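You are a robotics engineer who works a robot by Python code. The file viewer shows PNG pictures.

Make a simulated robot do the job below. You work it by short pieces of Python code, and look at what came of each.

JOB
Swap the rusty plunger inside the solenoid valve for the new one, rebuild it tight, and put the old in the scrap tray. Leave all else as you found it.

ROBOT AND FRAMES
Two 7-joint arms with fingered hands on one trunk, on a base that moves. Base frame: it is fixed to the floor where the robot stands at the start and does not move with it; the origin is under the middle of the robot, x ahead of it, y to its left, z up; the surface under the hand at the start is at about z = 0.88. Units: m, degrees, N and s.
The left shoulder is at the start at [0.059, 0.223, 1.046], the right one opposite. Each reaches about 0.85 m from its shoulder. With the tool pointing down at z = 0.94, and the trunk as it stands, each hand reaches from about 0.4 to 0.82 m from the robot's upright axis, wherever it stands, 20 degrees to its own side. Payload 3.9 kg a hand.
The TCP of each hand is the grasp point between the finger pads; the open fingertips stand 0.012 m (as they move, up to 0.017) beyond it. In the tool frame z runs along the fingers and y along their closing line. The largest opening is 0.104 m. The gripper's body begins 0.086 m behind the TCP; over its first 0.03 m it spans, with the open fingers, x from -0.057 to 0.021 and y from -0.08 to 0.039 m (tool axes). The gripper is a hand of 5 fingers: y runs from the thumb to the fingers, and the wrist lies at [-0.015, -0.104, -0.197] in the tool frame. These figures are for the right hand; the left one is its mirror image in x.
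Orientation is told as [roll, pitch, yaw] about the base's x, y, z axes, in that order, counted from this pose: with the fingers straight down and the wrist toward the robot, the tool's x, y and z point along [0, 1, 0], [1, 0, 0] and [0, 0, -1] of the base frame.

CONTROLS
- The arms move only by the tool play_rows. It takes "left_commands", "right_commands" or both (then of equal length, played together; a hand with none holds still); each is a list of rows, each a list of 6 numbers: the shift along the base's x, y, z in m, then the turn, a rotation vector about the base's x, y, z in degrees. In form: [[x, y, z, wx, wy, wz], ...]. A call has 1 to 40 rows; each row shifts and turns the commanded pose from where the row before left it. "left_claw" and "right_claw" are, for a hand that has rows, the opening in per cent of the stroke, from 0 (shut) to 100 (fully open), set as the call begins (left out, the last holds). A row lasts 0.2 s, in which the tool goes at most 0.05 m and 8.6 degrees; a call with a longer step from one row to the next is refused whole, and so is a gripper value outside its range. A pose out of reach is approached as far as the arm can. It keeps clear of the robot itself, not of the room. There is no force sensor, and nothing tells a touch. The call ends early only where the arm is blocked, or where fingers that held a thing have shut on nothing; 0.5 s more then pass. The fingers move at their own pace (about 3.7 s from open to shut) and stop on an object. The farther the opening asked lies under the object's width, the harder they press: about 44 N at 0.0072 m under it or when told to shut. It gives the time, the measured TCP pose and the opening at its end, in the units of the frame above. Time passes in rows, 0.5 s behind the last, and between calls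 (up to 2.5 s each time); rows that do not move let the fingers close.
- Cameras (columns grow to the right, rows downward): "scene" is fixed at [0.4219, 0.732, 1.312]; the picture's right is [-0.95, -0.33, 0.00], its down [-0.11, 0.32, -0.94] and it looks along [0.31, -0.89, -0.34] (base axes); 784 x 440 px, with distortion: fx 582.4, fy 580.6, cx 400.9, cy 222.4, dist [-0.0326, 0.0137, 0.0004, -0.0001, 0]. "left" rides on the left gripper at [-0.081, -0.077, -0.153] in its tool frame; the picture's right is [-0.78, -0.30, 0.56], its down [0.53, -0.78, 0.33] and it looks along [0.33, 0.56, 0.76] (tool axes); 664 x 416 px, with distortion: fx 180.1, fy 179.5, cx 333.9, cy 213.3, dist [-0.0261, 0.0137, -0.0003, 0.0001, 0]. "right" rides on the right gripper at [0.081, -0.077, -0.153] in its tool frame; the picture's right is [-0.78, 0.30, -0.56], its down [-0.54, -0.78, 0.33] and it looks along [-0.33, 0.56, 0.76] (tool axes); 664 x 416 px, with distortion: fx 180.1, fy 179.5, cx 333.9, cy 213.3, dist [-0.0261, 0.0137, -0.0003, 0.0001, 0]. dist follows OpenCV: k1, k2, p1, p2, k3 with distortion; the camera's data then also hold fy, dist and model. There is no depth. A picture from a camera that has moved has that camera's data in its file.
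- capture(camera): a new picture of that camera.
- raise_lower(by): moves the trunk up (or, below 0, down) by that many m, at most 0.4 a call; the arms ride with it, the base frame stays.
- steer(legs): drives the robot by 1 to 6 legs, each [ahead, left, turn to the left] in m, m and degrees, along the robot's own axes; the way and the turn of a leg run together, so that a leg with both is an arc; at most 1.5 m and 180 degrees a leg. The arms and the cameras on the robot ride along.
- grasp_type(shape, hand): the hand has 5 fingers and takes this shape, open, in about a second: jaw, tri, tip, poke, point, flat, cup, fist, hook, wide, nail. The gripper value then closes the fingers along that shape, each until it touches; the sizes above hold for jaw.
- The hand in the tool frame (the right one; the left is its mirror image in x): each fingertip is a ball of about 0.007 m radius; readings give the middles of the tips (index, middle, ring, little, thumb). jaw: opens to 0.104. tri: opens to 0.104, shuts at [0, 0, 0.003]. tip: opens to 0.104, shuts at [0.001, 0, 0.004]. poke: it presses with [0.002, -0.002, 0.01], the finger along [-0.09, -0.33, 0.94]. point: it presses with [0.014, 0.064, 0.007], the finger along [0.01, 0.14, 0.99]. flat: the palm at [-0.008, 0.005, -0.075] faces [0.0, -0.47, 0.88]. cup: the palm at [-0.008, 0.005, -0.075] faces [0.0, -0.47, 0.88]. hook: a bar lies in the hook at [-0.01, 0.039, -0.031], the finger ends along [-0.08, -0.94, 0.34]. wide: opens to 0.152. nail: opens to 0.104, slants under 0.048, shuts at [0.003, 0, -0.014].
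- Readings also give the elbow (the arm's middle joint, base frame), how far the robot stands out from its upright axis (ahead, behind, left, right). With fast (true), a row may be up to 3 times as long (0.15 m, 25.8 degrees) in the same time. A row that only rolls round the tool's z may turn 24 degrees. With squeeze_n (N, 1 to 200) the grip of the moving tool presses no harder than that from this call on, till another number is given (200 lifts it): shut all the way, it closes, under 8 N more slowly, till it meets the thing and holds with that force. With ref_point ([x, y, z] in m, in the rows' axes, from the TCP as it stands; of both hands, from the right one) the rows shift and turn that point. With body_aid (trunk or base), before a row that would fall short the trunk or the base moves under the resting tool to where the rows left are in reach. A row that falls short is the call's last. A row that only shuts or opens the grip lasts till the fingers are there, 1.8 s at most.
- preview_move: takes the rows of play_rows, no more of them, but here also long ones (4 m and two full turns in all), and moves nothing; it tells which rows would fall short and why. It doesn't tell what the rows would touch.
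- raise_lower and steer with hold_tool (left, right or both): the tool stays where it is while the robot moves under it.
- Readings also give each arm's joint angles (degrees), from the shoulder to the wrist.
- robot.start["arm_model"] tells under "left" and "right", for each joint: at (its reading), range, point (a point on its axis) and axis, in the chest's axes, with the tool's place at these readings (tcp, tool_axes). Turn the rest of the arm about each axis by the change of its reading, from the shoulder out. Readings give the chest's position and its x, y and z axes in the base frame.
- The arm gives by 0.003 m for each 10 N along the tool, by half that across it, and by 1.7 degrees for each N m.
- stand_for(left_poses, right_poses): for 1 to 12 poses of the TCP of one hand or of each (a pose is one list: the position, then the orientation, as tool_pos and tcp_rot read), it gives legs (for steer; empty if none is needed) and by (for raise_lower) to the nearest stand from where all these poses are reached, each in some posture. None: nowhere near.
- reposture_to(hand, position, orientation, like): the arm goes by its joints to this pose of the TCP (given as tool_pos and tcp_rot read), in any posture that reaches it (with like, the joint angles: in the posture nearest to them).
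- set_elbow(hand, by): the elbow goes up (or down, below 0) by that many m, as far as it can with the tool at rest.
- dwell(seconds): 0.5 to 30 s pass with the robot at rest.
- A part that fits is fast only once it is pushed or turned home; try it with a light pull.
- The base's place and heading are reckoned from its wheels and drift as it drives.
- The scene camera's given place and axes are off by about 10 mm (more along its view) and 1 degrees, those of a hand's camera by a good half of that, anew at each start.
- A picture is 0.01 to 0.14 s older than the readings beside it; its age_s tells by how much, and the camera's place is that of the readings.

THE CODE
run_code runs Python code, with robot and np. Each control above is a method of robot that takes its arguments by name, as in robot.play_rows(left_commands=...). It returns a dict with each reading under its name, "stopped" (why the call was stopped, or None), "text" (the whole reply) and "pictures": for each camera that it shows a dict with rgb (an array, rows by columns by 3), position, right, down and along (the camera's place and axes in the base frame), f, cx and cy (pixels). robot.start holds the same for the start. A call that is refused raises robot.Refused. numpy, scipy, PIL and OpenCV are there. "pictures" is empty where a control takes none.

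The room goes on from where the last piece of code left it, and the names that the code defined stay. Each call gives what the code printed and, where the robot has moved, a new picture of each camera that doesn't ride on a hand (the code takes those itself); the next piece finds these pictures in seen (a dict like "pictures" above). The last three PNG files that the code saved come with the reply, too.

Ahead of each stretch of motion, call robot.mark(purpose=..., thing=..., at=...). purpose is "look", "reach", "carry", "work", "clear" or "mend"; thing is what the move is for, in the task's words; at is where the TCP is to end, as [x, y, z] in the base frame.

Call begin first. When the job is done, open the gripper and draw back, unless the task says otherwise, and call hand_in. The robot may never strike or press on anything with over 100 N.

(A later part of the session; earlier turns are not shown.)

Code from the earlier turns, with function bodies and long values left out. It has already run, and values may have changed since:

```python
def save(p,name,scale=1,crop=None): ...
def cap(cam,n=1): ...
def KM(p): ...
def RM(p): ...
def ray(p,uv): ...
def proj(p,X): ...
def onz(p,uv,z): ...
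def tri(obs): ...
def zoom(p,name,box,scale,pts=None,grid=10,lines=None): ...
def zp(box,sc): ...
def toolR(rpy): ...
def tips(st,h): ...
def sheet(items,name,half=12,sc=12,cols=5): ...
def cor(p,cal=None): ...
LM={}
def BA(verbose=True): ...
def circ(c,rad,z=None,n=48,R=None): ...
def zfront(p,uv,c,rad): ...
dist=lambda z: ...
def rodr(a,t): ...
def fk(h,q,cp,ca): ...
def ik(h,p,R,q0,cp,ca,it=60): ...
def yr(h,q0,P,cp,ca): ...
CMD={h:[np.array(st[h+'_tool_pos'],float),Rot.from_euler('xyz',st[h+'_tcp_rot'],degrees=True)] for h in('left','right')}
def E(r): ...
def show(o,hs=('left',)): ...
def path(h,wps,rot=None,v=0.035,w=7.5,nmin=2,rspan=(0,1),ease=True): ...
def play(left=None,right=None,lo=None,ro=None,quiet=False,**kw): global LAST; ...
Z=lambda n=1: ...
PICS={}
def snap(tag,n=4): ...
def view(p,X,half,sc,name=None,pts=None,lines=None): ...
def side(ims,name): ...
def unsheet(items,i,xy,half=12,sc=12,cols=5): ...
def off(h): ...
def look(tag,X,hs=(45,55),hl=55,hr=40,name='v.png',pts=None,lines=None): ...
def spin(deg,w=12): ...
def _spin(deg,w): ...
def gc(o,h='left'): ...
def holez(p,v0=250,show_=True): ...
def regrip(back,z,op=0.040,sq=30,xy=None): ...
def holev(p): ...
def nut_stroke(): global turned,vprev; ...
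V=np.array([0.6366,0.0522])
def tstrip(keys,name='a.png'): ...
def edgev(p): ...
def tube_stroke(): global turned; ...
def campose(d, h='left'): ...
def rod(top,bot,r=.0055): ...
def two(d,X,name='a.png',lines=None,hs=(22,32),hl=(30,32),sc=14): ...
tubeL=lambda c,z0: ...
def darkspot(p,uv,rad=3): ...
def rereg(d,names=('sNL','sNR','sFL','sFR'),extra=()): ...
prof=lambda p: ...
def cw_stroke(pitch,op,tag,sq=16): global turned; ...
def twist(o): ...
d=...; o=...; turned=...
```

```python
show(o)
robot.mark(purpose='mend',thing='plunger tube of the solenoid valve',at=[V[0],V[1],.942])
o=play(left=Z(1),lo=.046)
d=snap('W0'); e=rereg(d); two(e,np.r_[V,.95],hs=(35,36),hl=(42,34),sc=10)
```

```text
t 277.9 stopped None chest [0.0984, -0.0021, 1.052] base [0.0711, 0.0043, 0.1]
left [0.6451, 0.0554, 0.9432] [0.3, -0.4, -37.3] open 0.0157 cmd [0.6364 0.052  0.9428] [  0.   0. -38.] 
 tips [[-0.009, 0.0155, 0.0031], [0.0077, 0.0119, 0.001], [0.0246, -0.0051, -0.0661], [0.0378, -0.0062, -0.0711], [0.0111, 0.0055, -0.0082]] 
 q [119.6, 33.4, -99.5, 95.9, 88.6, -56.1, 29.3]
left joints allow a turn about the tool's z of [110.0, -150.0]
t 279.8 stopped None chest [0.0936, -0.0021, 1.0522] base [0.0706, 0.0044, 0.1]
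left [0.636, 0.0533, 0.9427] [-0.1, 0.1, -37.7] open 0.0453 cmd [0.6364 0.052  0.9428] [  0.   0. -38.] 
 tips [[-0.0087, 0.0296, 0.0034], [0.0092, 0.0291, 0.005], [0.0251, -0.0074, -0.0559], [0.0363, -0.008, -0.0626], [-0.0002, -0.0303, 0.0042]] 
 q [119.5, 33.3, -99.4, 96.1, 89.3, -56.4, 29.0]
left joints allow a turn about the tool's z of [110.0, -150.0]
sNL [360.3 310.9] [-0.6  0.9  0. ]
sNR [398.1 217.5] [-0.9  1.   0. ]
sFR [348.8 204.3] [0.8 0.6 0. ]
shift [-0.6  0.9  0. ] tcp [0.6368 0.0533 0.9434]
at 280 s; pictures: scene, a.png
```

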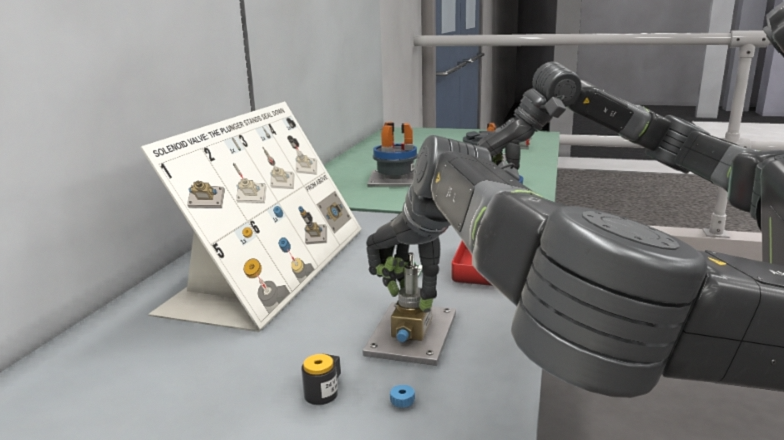

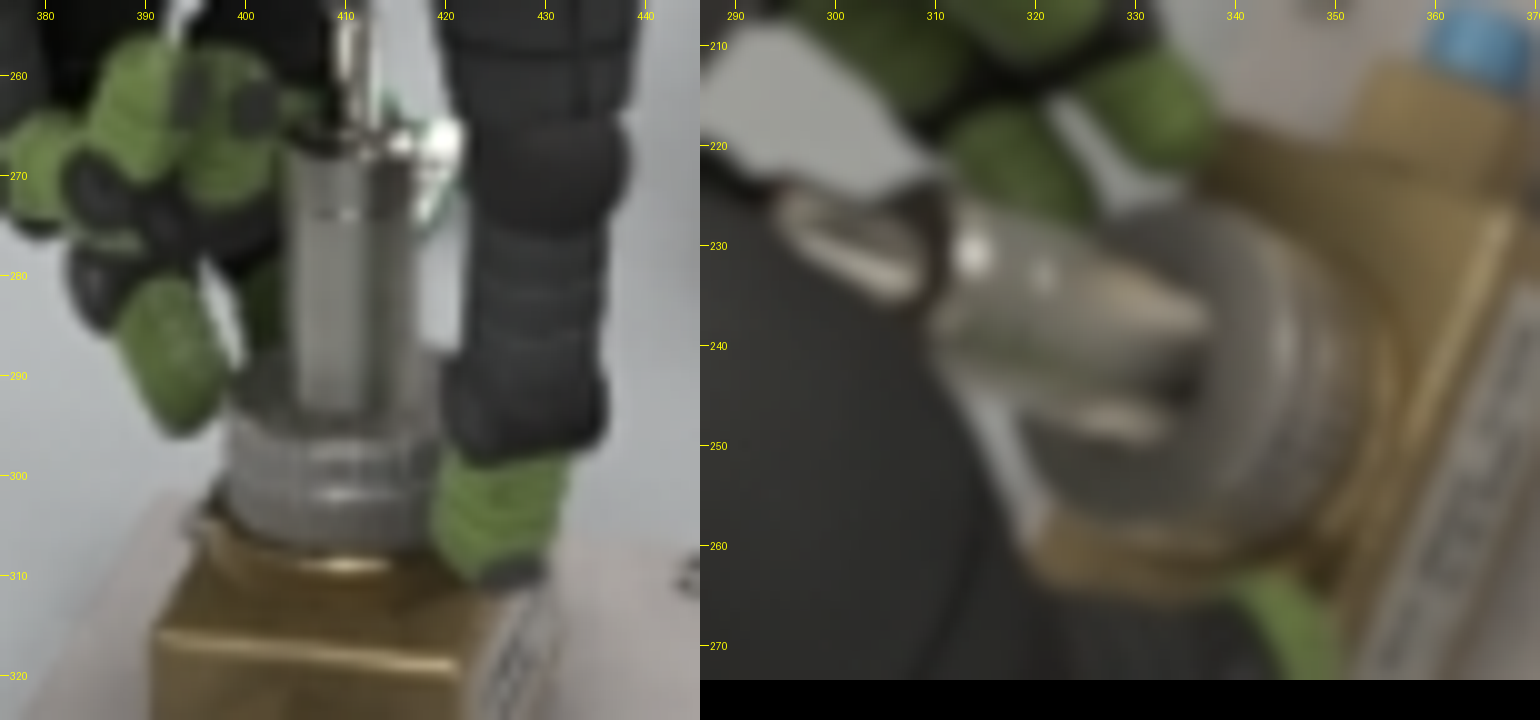

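```python
o=play(left=[[0,-.0008,0,0,0,0]],quiet=True) if False else None
o=play(left=Z(1),lo=0,squeeze_n=36,quiet=True); gc(o); twist(o); d0=snap('W1',6)
o=play(left=spin(-14,6),quiet=True); turned+=14; twist(o); gc(o); d=snap('W2',6)
side([zoom(PICS[k]['S'],None,(396,288,432,312),14,grid=5) for k in ('W0','W1','W2')],'b.png')
for k in ('W0','W1','W2'): print(PICS[k]['S']['rgb'][303:306,402:417,1].mean(0).round())
```

```text
grasp centre tool [0.3 1.5] r 22.0 base [0.6364 0.0507 0.9396]
turned 1133 yaw -38 lag -0.1 twist 1.6 [[-8.6, 21.6, 4.3], [15.1, 17.8, 3.5], [1.7, -20.4, 3.1]] None
turned 1147 yaw -52 lag 1.2 twist 9.5 [[-3.5, 22.8, 3.4], [11.4, 15.2, 3.0], [-5.6, -20.1, 3.6]] None
grasp centre tool [-5.   1.4] r 21.5 base [0.6371 0.0529 0.9392]
[94. 94. 93. 96. 94. 93. 93. 96. 90. 87. 81. 78. 73. 71. 72.]
[ 96.  96.  93.  92.  94.  93.  92.  93.  87.  82.  76.  74.  81.  94.
 100.]
[ 94.  93.  91.  88.  89.  85.  81.  79.  74.  79.  94.  98. 102. 103.
 103.]
at 283 s; pictures: scene, b.png
```

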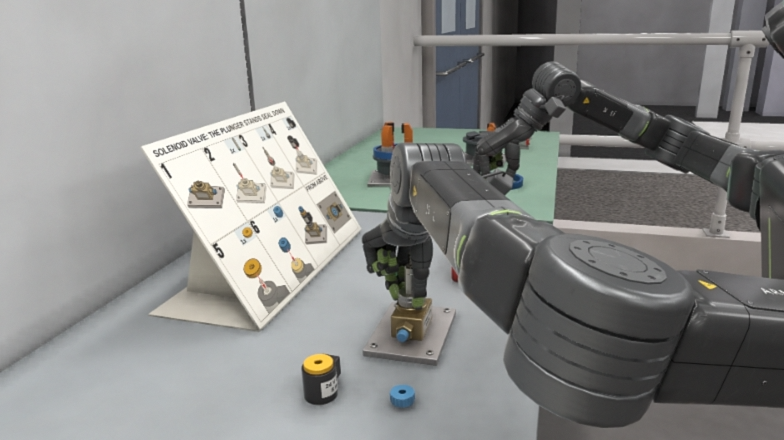

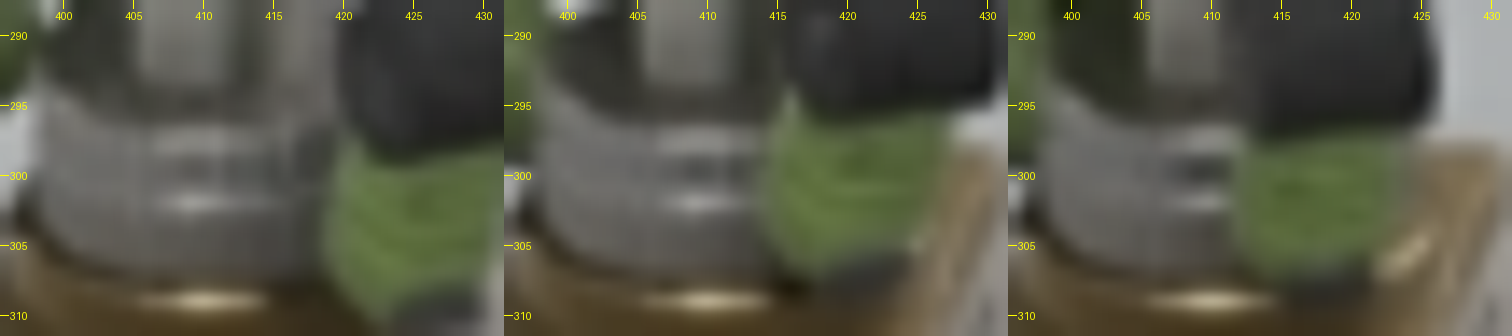

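```python
robot.mark(purpose='clear',thing='plunger tube of the solenoid valve',at=[V[0],V[1],1.03])
o=play(left=Z(1),lo=.046,quiet=True)
PC2=LM['washP'][:2]+[-.0002,-.0005]
robot.mark(purpose='reach',thing='coil and washer of the solenoid valve',at=[PC2[0],PC2[1],.9115])
c=CMD['left'][0].copy()
o=play(left=path('left',[np.r_[c[:2],1.04],[.69,.19,1.015],np.r_[PC2,.975],np.r_[PC2,.945]],0,v=.03,rspan=(0.1,.85)),lo=.054)
coilL=lambda c,z0:[circ(c,.0195,z0),circ(c,.0195,z0+.04),circ(c,.017,z0+.045),circ(c,.0047,z0+.045)]
d=snap('X',6); e=rereg(d); two(e,np.r_[PC2,.91],hs=(30,36),hl=(36,34),sc=12,lines=coilL(LM['washP'],.881))
```

```text
t 287.3 stopped None chest [0.0926, -0.0004, 1.0532] base [0.0706, 0.0044, 0.1]
left [0.6984, 0.2168, 0.9444] [0.1, 0.2, 0.4] open 0.0531 cmd [0.6987 0.2158 0.945 ] [0. 0. 0.] 
 tips [[-0.009, 0.0345, 0.004], [0.009, 0.0338, 0.0036], [0.0249, -0.0075, -0.0552], [0.0365, -0.0086, -0.062], [-0.0002, -0.0342, 0.0032]] 
 q [123.3, 42.9, -107.3, 90.7, 78.5, -64.1, 52.3]
left joints allow a turn about the tool's z of [110.0, -120.0]
sNL [514.5 307.5] [-0.2  0.5  0. ]
sFL [447.  229.3] [-0.3  0.3  0. ]
sFR [585.4 153.7] [0.2 0.6 0. ]
shift [-0.2  0.5  0. ] tcp [0.698  0.217  0.9437]
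at 287 s; pictures: scene, a.png
```

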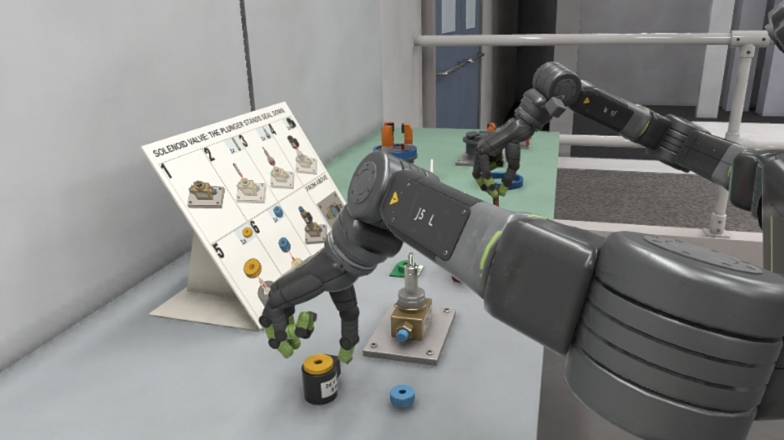

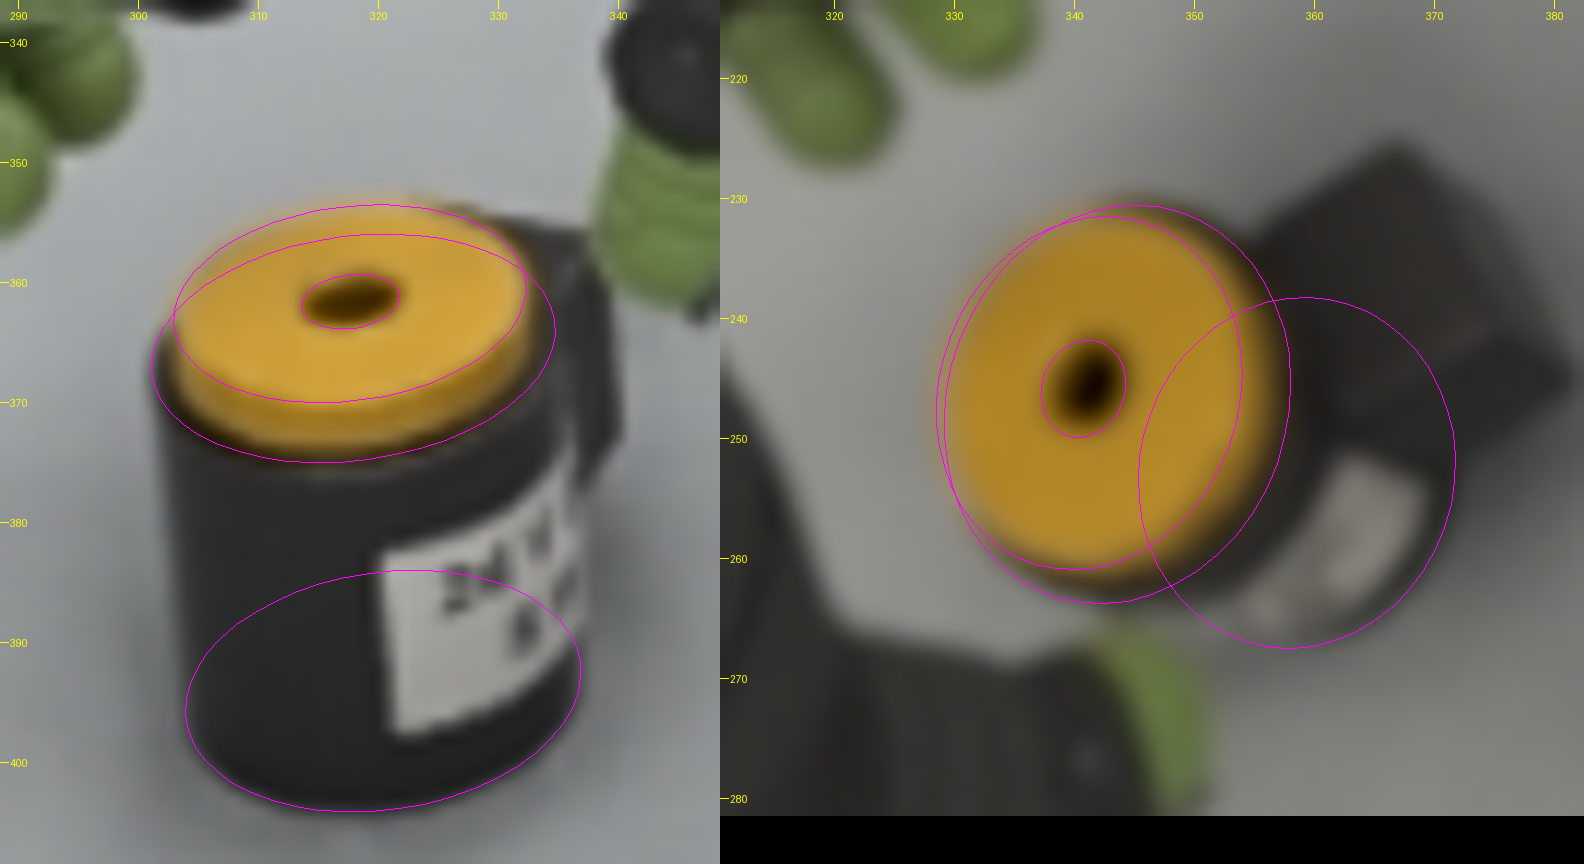

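```python
o=play(left=path('left',[np.r_[PC2+[.0002,-.0003],.9118]],v=.012),quiet=True); print(o['left_tool_pos'])
o=play(left=Z(1),lo=0,squeeze_n=15); gc(o)
d=snap('Y',4); e=rereg(d); two(e,np.r_[PC2,.91],'b.png',hs=(30,36),hl=(36,34),sc=9,lines=coilL(LM['washP'],.881))
robot.mark(purpose='carry',thing='coil and washer of the solenoid valve',at=[V[0],V[1],.977])
c=CMD['left'][0].copy(); VT=c[:2]+(V-LM['washP'][:2]); print(VT)
o=play(left=path('left',[c+[0,0,.05],[.67,.14,1.045],np.r_[VT,1.055],np.r_[VT,1.039]],v=.018)); gc(o)
d=snap('Z',6); e=rereg(d); two(e,np.r_[V,1.015],hs=(25,38),hl=(42,34),sc=12,lines=coilL(V,1.008)+[circ(V,.02,.93)])
```

```text
[0.6985, 0.2161, 0.9115]
t 290.8 stopped None chest [0.0922, -0.0008, 1.0532] base [0.0706, 0.0044, 0.1]
left [0.6986, 0.216, 0.9114] [0.1, 0.2, 0.3] open 0.0319 cmd [0.6989 0.2155 0.9118] [0. 0. 0.] 
 tips [[-0.0085, 0.0228, 0.0042], [0.0088, 0.0233, 0.003], [0.0249, -0.0059, -0.0638], [0.0367, -0.006, -0.0687], [-0.0002, -0.0243, 0.003]] 
 q [121.0, 43.1, -109.8, 92.0, 75.5, -60.6, 55.0]
left joints allow a turn about the tool's z of [110.0, -120.0]
grasp centre tool [0.8 0.2] r 24.5 base [0.6987 0.2168 0.908 ]
sFR [619.4 122.9] [-0.6  1.6  0. ]
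shift [-0.6  1.6  0. ] tcp [0.6994 0.2173 0.9104]
[0.6366 0.0514]
t 294.8 stopped None chest [0.0919, -0.0006, 1.0524] base [0.0706, 0.0044, 0.1]
left [0.6362, 0.0514, 1.0397] [0.2, 0.2, 0.4] open 0.0316 cmd [0.6366 0.0514 1.039 ] [0. 0. 0.] 
 tips [[-0.0085, 0.0228, 0.0042], [0.0088, 0.0221, 0.0035], [0.0251, -0.0033, -0.0658], [0.0364, -0.0057, -0.0709], [-0.0006, -0.023, 0.0018]] 
 q [134.3, 23.1, -102.1, 91.0, 87.2, -77.2, 68.6]
left joints allow a turn about the tool's z of [130.0, -90.0]
grasp centre tool [-0.7  0.6] r 23.6 base [0.6368 0.0507 1.0365]
sNL [362.4 297.7] [-1.3  4.2  0. ]
sNR [424.7 265.8] [-1.   1.6  0. ]
sFR [398.  225.8] [0.1 1.7 0. ]
shift [-1.   1.7  0. ] tcp [0.6376 0.0534 1.0397]
at 295 s; pictures: scene, b.png, a.png
```

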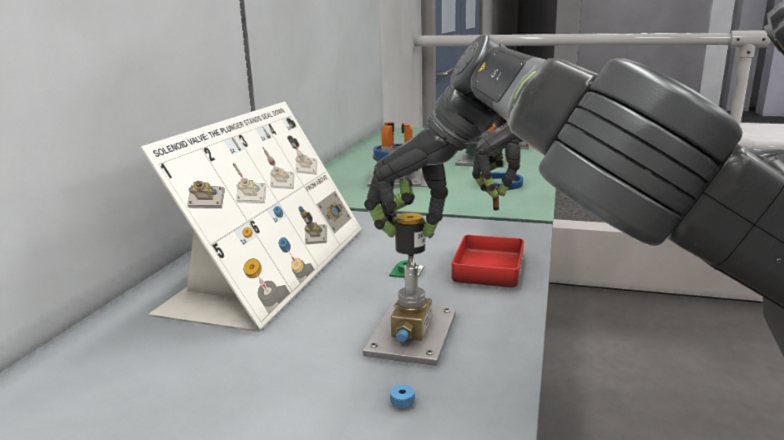

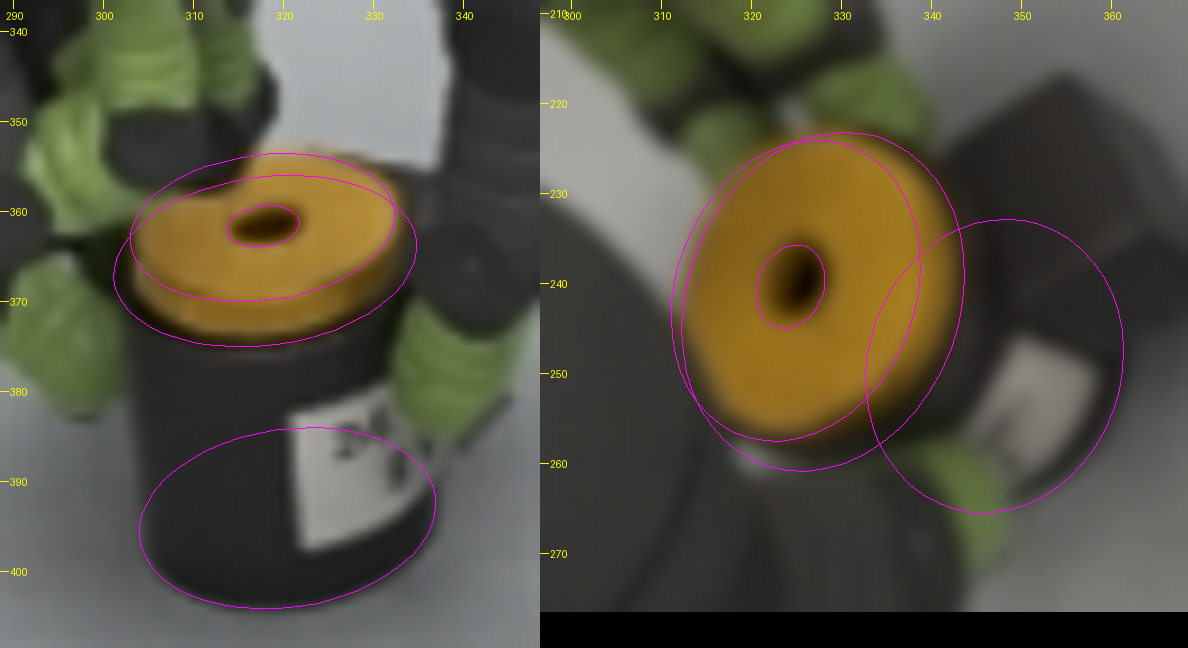

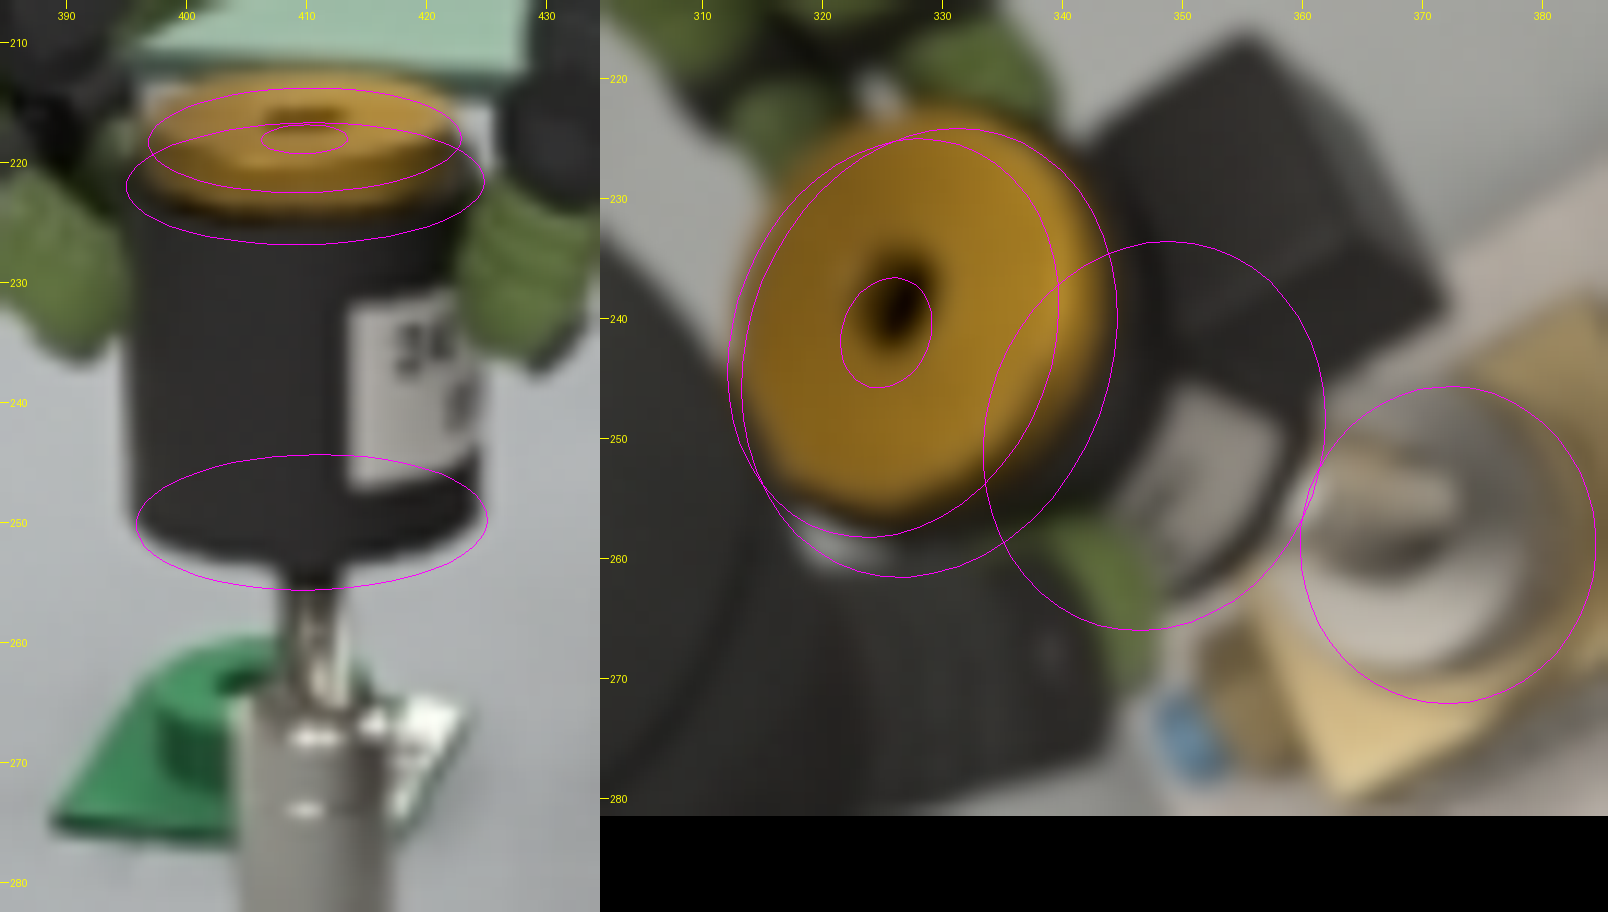

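```python
W,er=tri([(cor(e['S']),(409.7,216.2)),(cor(e['L']),(325.7,238.9))]); print(W,er,(W[:2]-V)*1000)
two(e,np.r_[V,1.015],hs=(25,38),hl=(42,34),sc=12,lines=coilL(W,W[2]-.045)+tubeL(V,.9305))
e2=rereg(PICS['i']); W2,er=tri([(cor(e2['S']),(410.2,247.1)),(cor(e2['L']),(322.4,239.8))]); print(W2,er,(W2[:2]-V)*1000)
```

```text
[0.63757265 0.04997906 1.05482282] [0.0, 0.0] [ 0.97264651 -2.22093827]
sNL [351.  297.7] [-0.3  4.6  0. ]
sNR [418.7 261.6] [-0.3 -0.   0. ]
sFL [330.5 256.3] [ 1.6 -4.   0. ]
sFR [389.5 217.7] [ 0.5 -0.3  0. ]
shift [ 0.1 -0.1  0. ] tcp [0.6372 0.0516 0.9974]
[0.63720552 0.05274643 1.01249602] [0.0005, 0.0005] [0.60551786 0.54643344]
at 295 s; pictures: a.png
```

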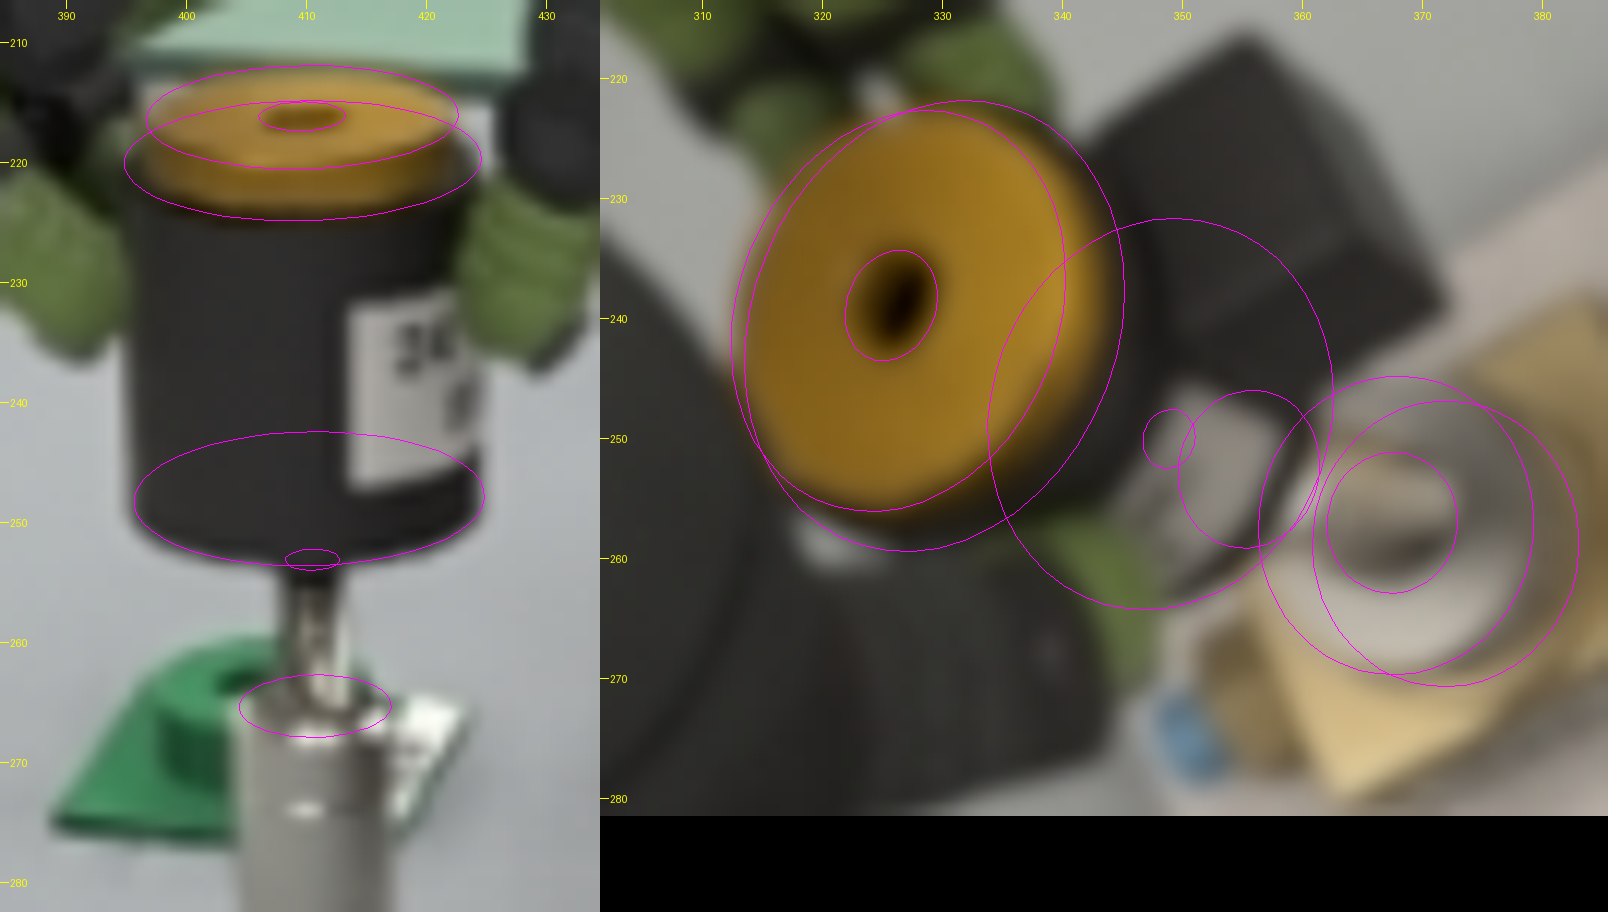

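```python
o=play(left=path('left',[CMD['left'][0]+[-.0009,.0018,-.0205]],[-1,0,0],v=.007)); gc(o)
d=snap('Z2',6); e=rereg(d,('sNR','sFR'))
def washer(e,z):
    a=darkspot(e['S'],proj(cor(e['S']),np.r_[V,z])[0],4); b=darkspot(e['L'],proj(cor(e['L']),np.r_[V,z])[0],4)
    W,er=tri([(cor(e['S']),a),(cor(e['L']),np.array(b)-[.4,0])]); print(np.round(a,1),np.round(b,1),W.round(4),er,((W[:2]-V)*1000).round(1)); return W
W=washer(e,1.034)
two(e,np.r_[V,1.005],hs=(25,38),hl=(42,34),sc=12,lines=coilL(V,W[2]-.045)+[circ(V,.02,.93)])
```

```text
t 296.2 stopped None chest [0.0917, -0.0007, 1.0525] base [0.0706, 0.0044, 0.1]
left [0.6363, 0.0516, 1.0193] [-0.7, 0.0, 0.2] open 0.0316 cmd [0.6357 0.0532 1.0185] [-1.  0.  0.] 
 tips [[-0.0085, 0.0228, 0.0042], [0.0088, 0.0221, 0.0035], [0.0251, -0.0033, -0.0658], [0.0364, -0.0057, -0.0709], [-0.0006, -0.023, 0.0018]] 
 q [132.4, 24.4, -102.7, 93.9, 84.9, -75.4, 71.3]
left joints allow a turn about the tool's z of [130.0, -100.0]
grasp centre tool [-0.7  0.6] r 23.6 base [0.6369 0.0508 1.0161]
sNR [421.1 263.4] [-0.9  1.7  0. ]
sFR [393.2 221.5] [-0.6  1.4  0. ]
shift [-0.8  1.5  0. ] tcp [0.6363 0.053  1.0184]
[411.2 231.4] [326.8 238.5] [0.6359 0.0497 1.0335] [0.0, 0.0] [-0.7 -2.5]
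at 296 s; pictures: scene, a.png
```

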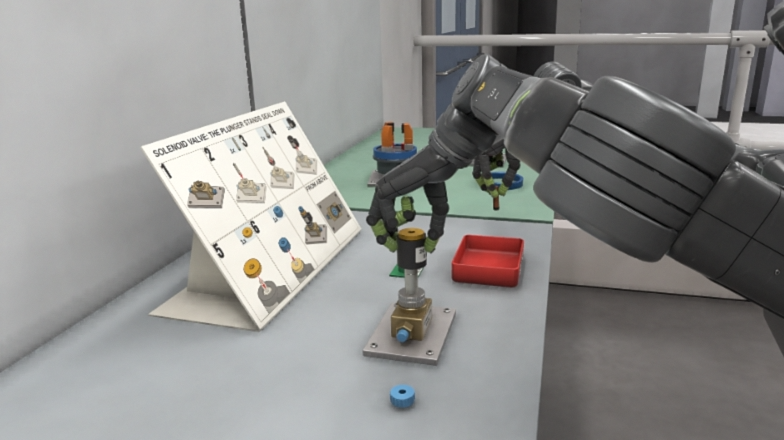

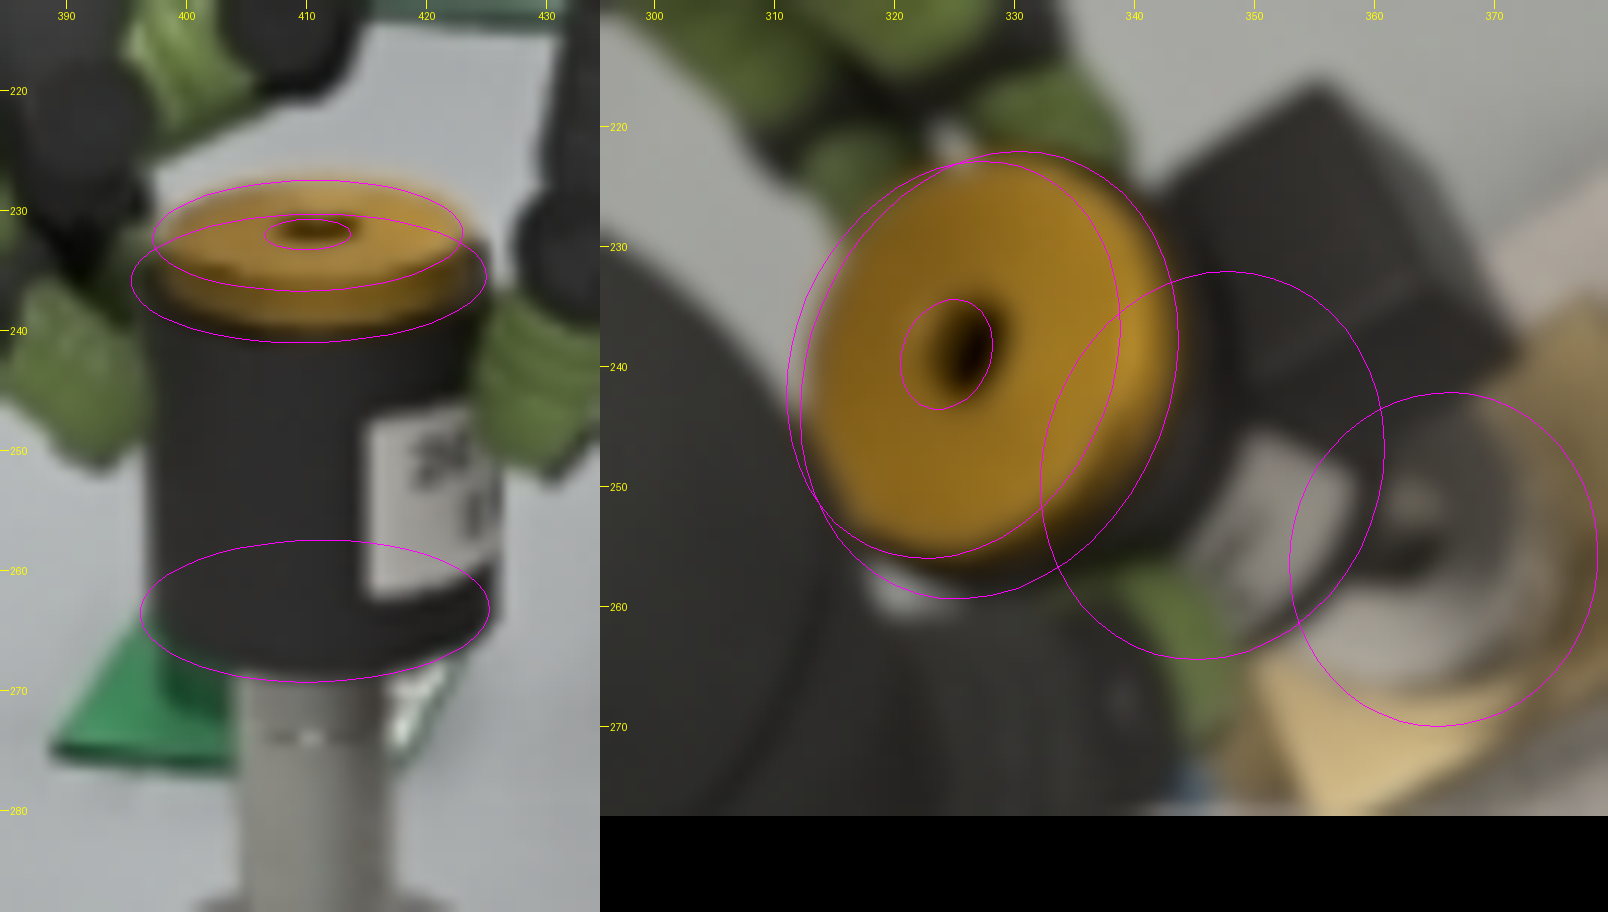

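```python
rows=[[.0007,.0013,-.001,0,0,0]]+[[0,0,-x,0,0,0] for x in(.0015,.002,.0025,.003,.004,.004,.003)]
o=play(left=rows); gc(o)
d=snap('Z3',6); e=rereg(d,('sNR','sFR')); W=washer(e,1.0125)
two(e,np.r_[V,.99],hs=(25,38),hl=(42,34),sc=12,lines=coilL(V,W[2]-.045)+[circ(V,.02,.93)])
```

```text
t 298.1 stopped None chest [0.0915, -0.0011, 1.0525] base [0.0706, 0.0044, 0.1]
left [0.6364, 0.0547, 0.9983] [-0.7, 0.2, 0.2] open 0.0317 cmd [0.6364 0.0545 0.9975] [-1.  0.  0.] 
 tips [[-0.0085, 0.0228, 0.0042], [0.0088, 0.0221, 0.0035], [0.0251, -0.0033, -0.0658], [0.0364, -0.0057, -0.0709], [-0.0006, -0.023, 0.0018]] 
 q [130.6, 25.2, -103.5, 95.7, 82.6, -74.0, 72.9]
left joints allow a turn about the tool's z of [140.0, -110.0]
grasp centre tool [-0.7  0.6] r 23.6 base [0.6369 0.0539 0.9951]
sNR [420.6 261.6] [0. 2. 0.]
sFR [391.1 217.6] [1.  1.8 0. ]
shift [0.5 1.9 0. ] tcp [0.6377 0.0557 0.9977]
[410.  246.2] [326.2 239.2] [0.6371 0.0524 1.0134] [0.0, 0.0] [0.5 0.2]
at 298 s; pictures: scene, a.png
```

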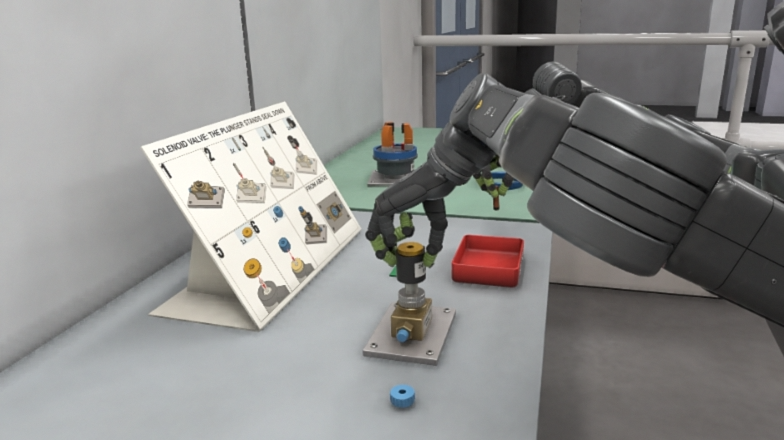

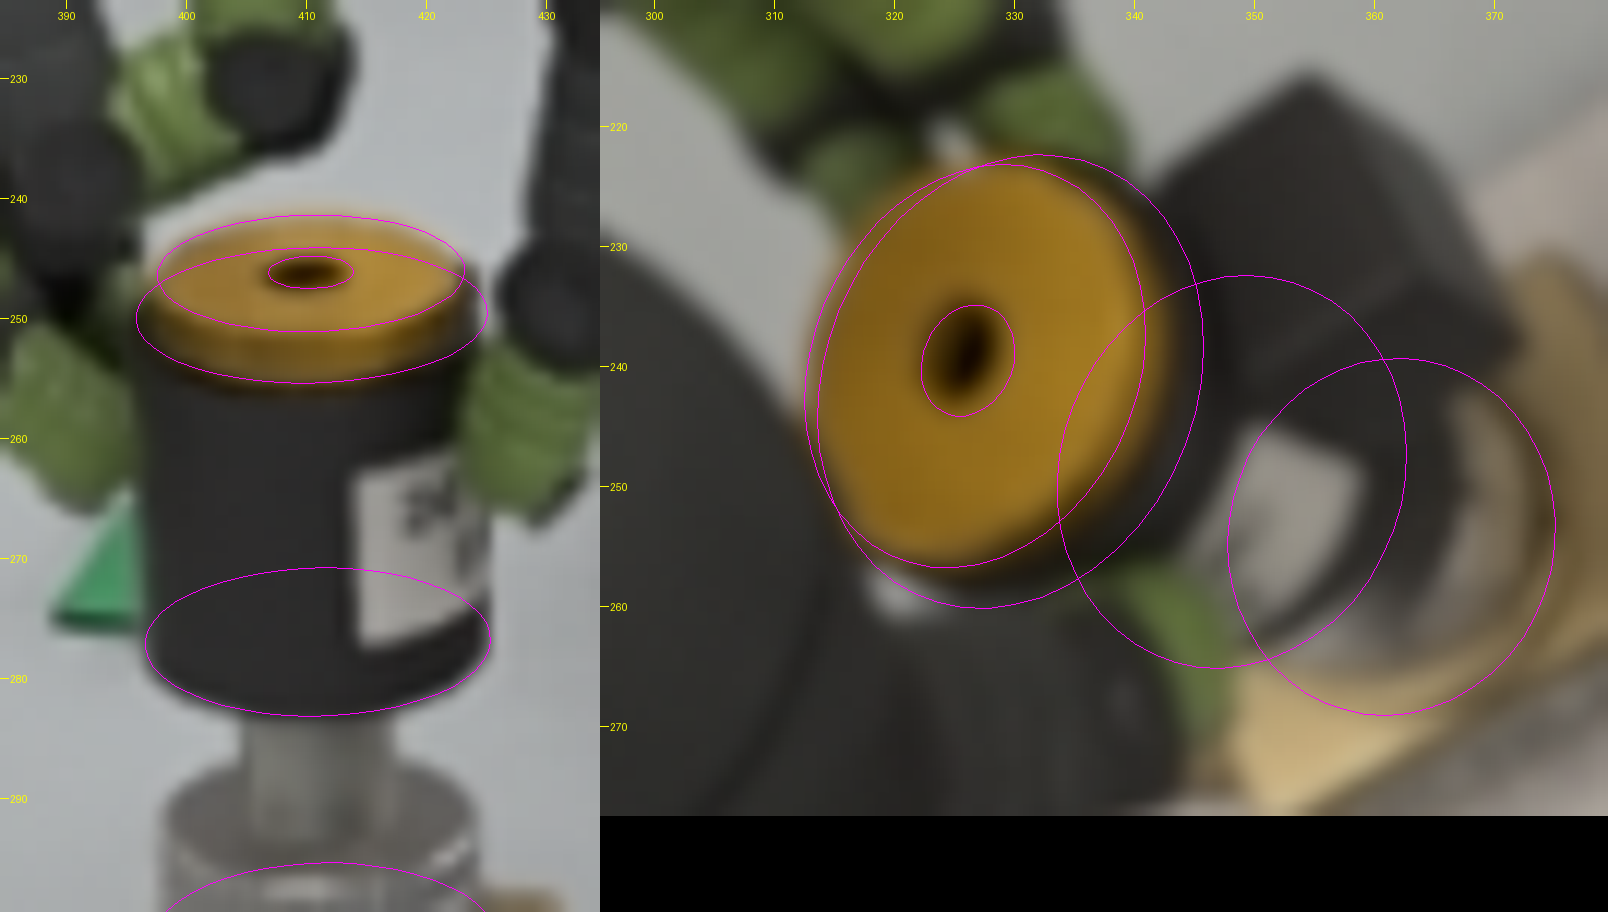

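```python
o=play(left=[[0,-.0004,-.002,0,0,0]]+[[0,0,-.002,0,0,0]]*5); gc(o)
d=snap('Z4',6); e=rereg(d,('sNR','sFR'))
two(e,np.r_[V,.985],hs=(25,38),hl=(42,34),sc=10)
```

```text
t 299.6 stopped None chest [0.0921, -0.0019, 1.0521] base [0.0706, 0.0044, 0.1]
left [0.6367, 0.0534, 0.9869] [-0.7, 0.2, 0.2] open 0.0317 cmd [0.6364 0.0541 0.9855] [-1.  0.  0.] 
 tips [[-0.0085, 0.0228, 0.0042], [0.0088, 0.0221, 0.0035], [0.0251, -0.0033, -0.0658], [0.0364, -0.0057, -0.0709], [-0.0006, -0.023, 0.0018]] 
 q [130.3, 25.1, -104.9, 96.6, 81.8, -72.8, 74.2]
left joints allow a turn about the tool's z of [140.0, -110.0]
grasp centre tool [-0.7  0.6] r 23.6 base [0.6372 0.0526 0.9837]
sNR [418.6 260.5] [-0.6  0.3  0. ]
sFR [388.8 214.8] [-0.1  0.7  0. ]
shift [-0.3  0.5  0. ] tcp [0.637  0.0554 0.9865]
at 300 s; pictures: scene, a.png
```

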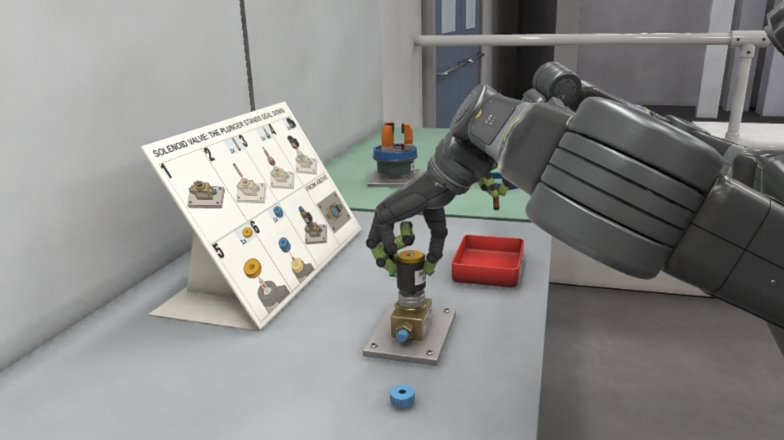

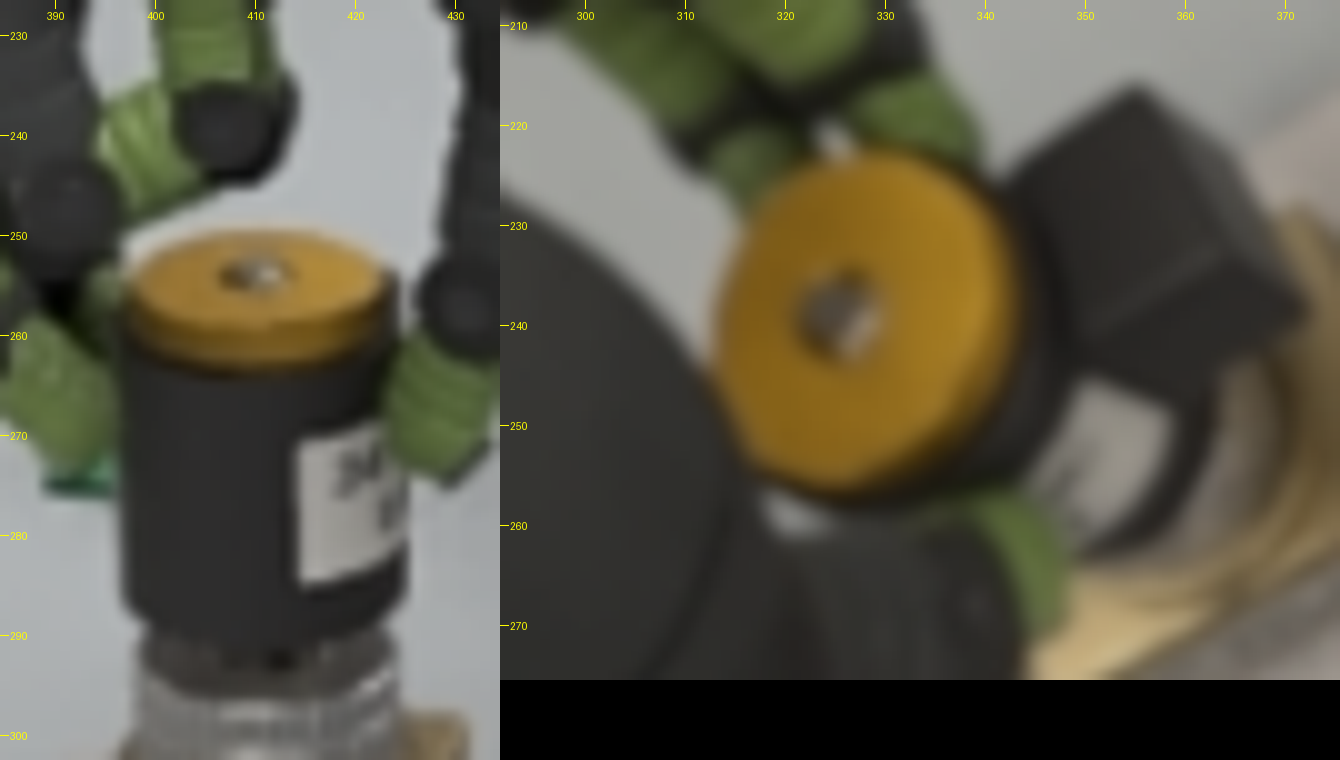

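```python
o=play(left=path('left',[CMD['left'][0]+[0,0,-.0108]],v=.004)); gc(o)
d=snap('Z5',4)
robot.mark(purpose='clear',thing='coil and washer of the solenoid valve',at=[V[0],V[1],1.03])
o=play(left=Z(1),lo=.05,quiet=True)
PN2=LM['nutP'][:2]+[-.0005,-.001]
robot.mark(purpose='reach',thing='blue nut of the solenoid valve',at=[PN2[0],PN2[1],.894])
c=CMD['left'][0].copy()
o=play(left=path('left',[np.r_[c[:2],1.04],[.61,.17,1.01],np.r_[PN2,.96],np.r_[PN2,.92]],[0,0,0],v=.03))
nutL=lambda c,zt:[circ(c,.0143,zt),circ(c,.0143,zt-.012),circ(c,.0043,zt)]
d=snap('N0',6); e=rereg(d); two(e,np.r_[PN2,.90],hs=(30,30),hl=(30,30),sc=10,lines=nutL(LM['nutP'],.895))
side([view(e['L'],np.r_[V,.965],(65,75),5,lines=coilL(V,.9465)),view(rereg(PICS['e'])['L'],np.r_[V,.965],(65,75),5,lines=coilL(V,.9465)),view(PICS['Z5']['S'],np.r_[V,.975],(20,35),10,lines=coilL(V,.9465))],'b.png')
```

```text
t 300.7 stopped None chest [0.092, -0.0016, 1.0521] base [0.0706, 0.0044, 0.2]
left [0.6362, 0.0536, 0.978] [-0.8, -0.1, 0.2] open 0.0317 cmd [0.6364 0.0541 0.9747] [-1.  0.  0.] 
 tips [[-0.0085, 0.0228, 0.0042], [0.0088, 0.0221, 0.0035], [0.0251, -0.0033, -0.0658], [0.0364, -0.0057, -0.0709], [-0.0012, -0.0254, 0.0025]] 
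 q [129.5, 25.1, -105.2, 97.3, 80.6, -72.3, 75.2]
left joints allow a turn about the tool's z of [140.0, -110.0]
grasp centre tool [-0.8 -0.7] r 24.7 base [0.6355 0.0528 0.9746]
t 305.2 stopped None chest [0.0924, -0.0014, 1.054] base [0.0706, 0.0044, 0.1]
left [0.5988, 0.1986, 0.9211] [0.2, 0.3, 0.3] open 0.05 cmd [0.6011 0.2003 0.92  ] [0. 0. 0.] 
 tips [[-0.0088, 0.0328, 0.004], [0.0079, 0.0323, 0.0038], [0.0249, -0.008, -0.0542], [0.0363, -0.0083, -0.0628], [0.0001, -0.0333, 0.003]] 
 q [127.9, 50.9, -110.9, 114.9, 72.2, -67.9, 68.7]
left joints allow a turn about the tool's z of [200.0, -140.0]
sNL [420.2 211. ] [-1.6  0.1  0. ]
sNR [551.6 129.9] [-1.5  0.3  0. ]
sFL [383.3 165.8] [-1.1 -0.2  0. ]
shift [-1.5  0.1  0. ] tcp [0.6011 0.2001 0.9201]
sNL [417.1 204.9] [0.2 0.3 0. ]
sNR [561.6 113.8] [0.2 0.3 0. ]
sFL [378.6 158.3] [1.2 0.2 0. ]
shift [0.2 0.3 0. ] tcp [0.6017 0.1999 0.9019]
at 305 s; pictures: scene, a.png, b.png
```

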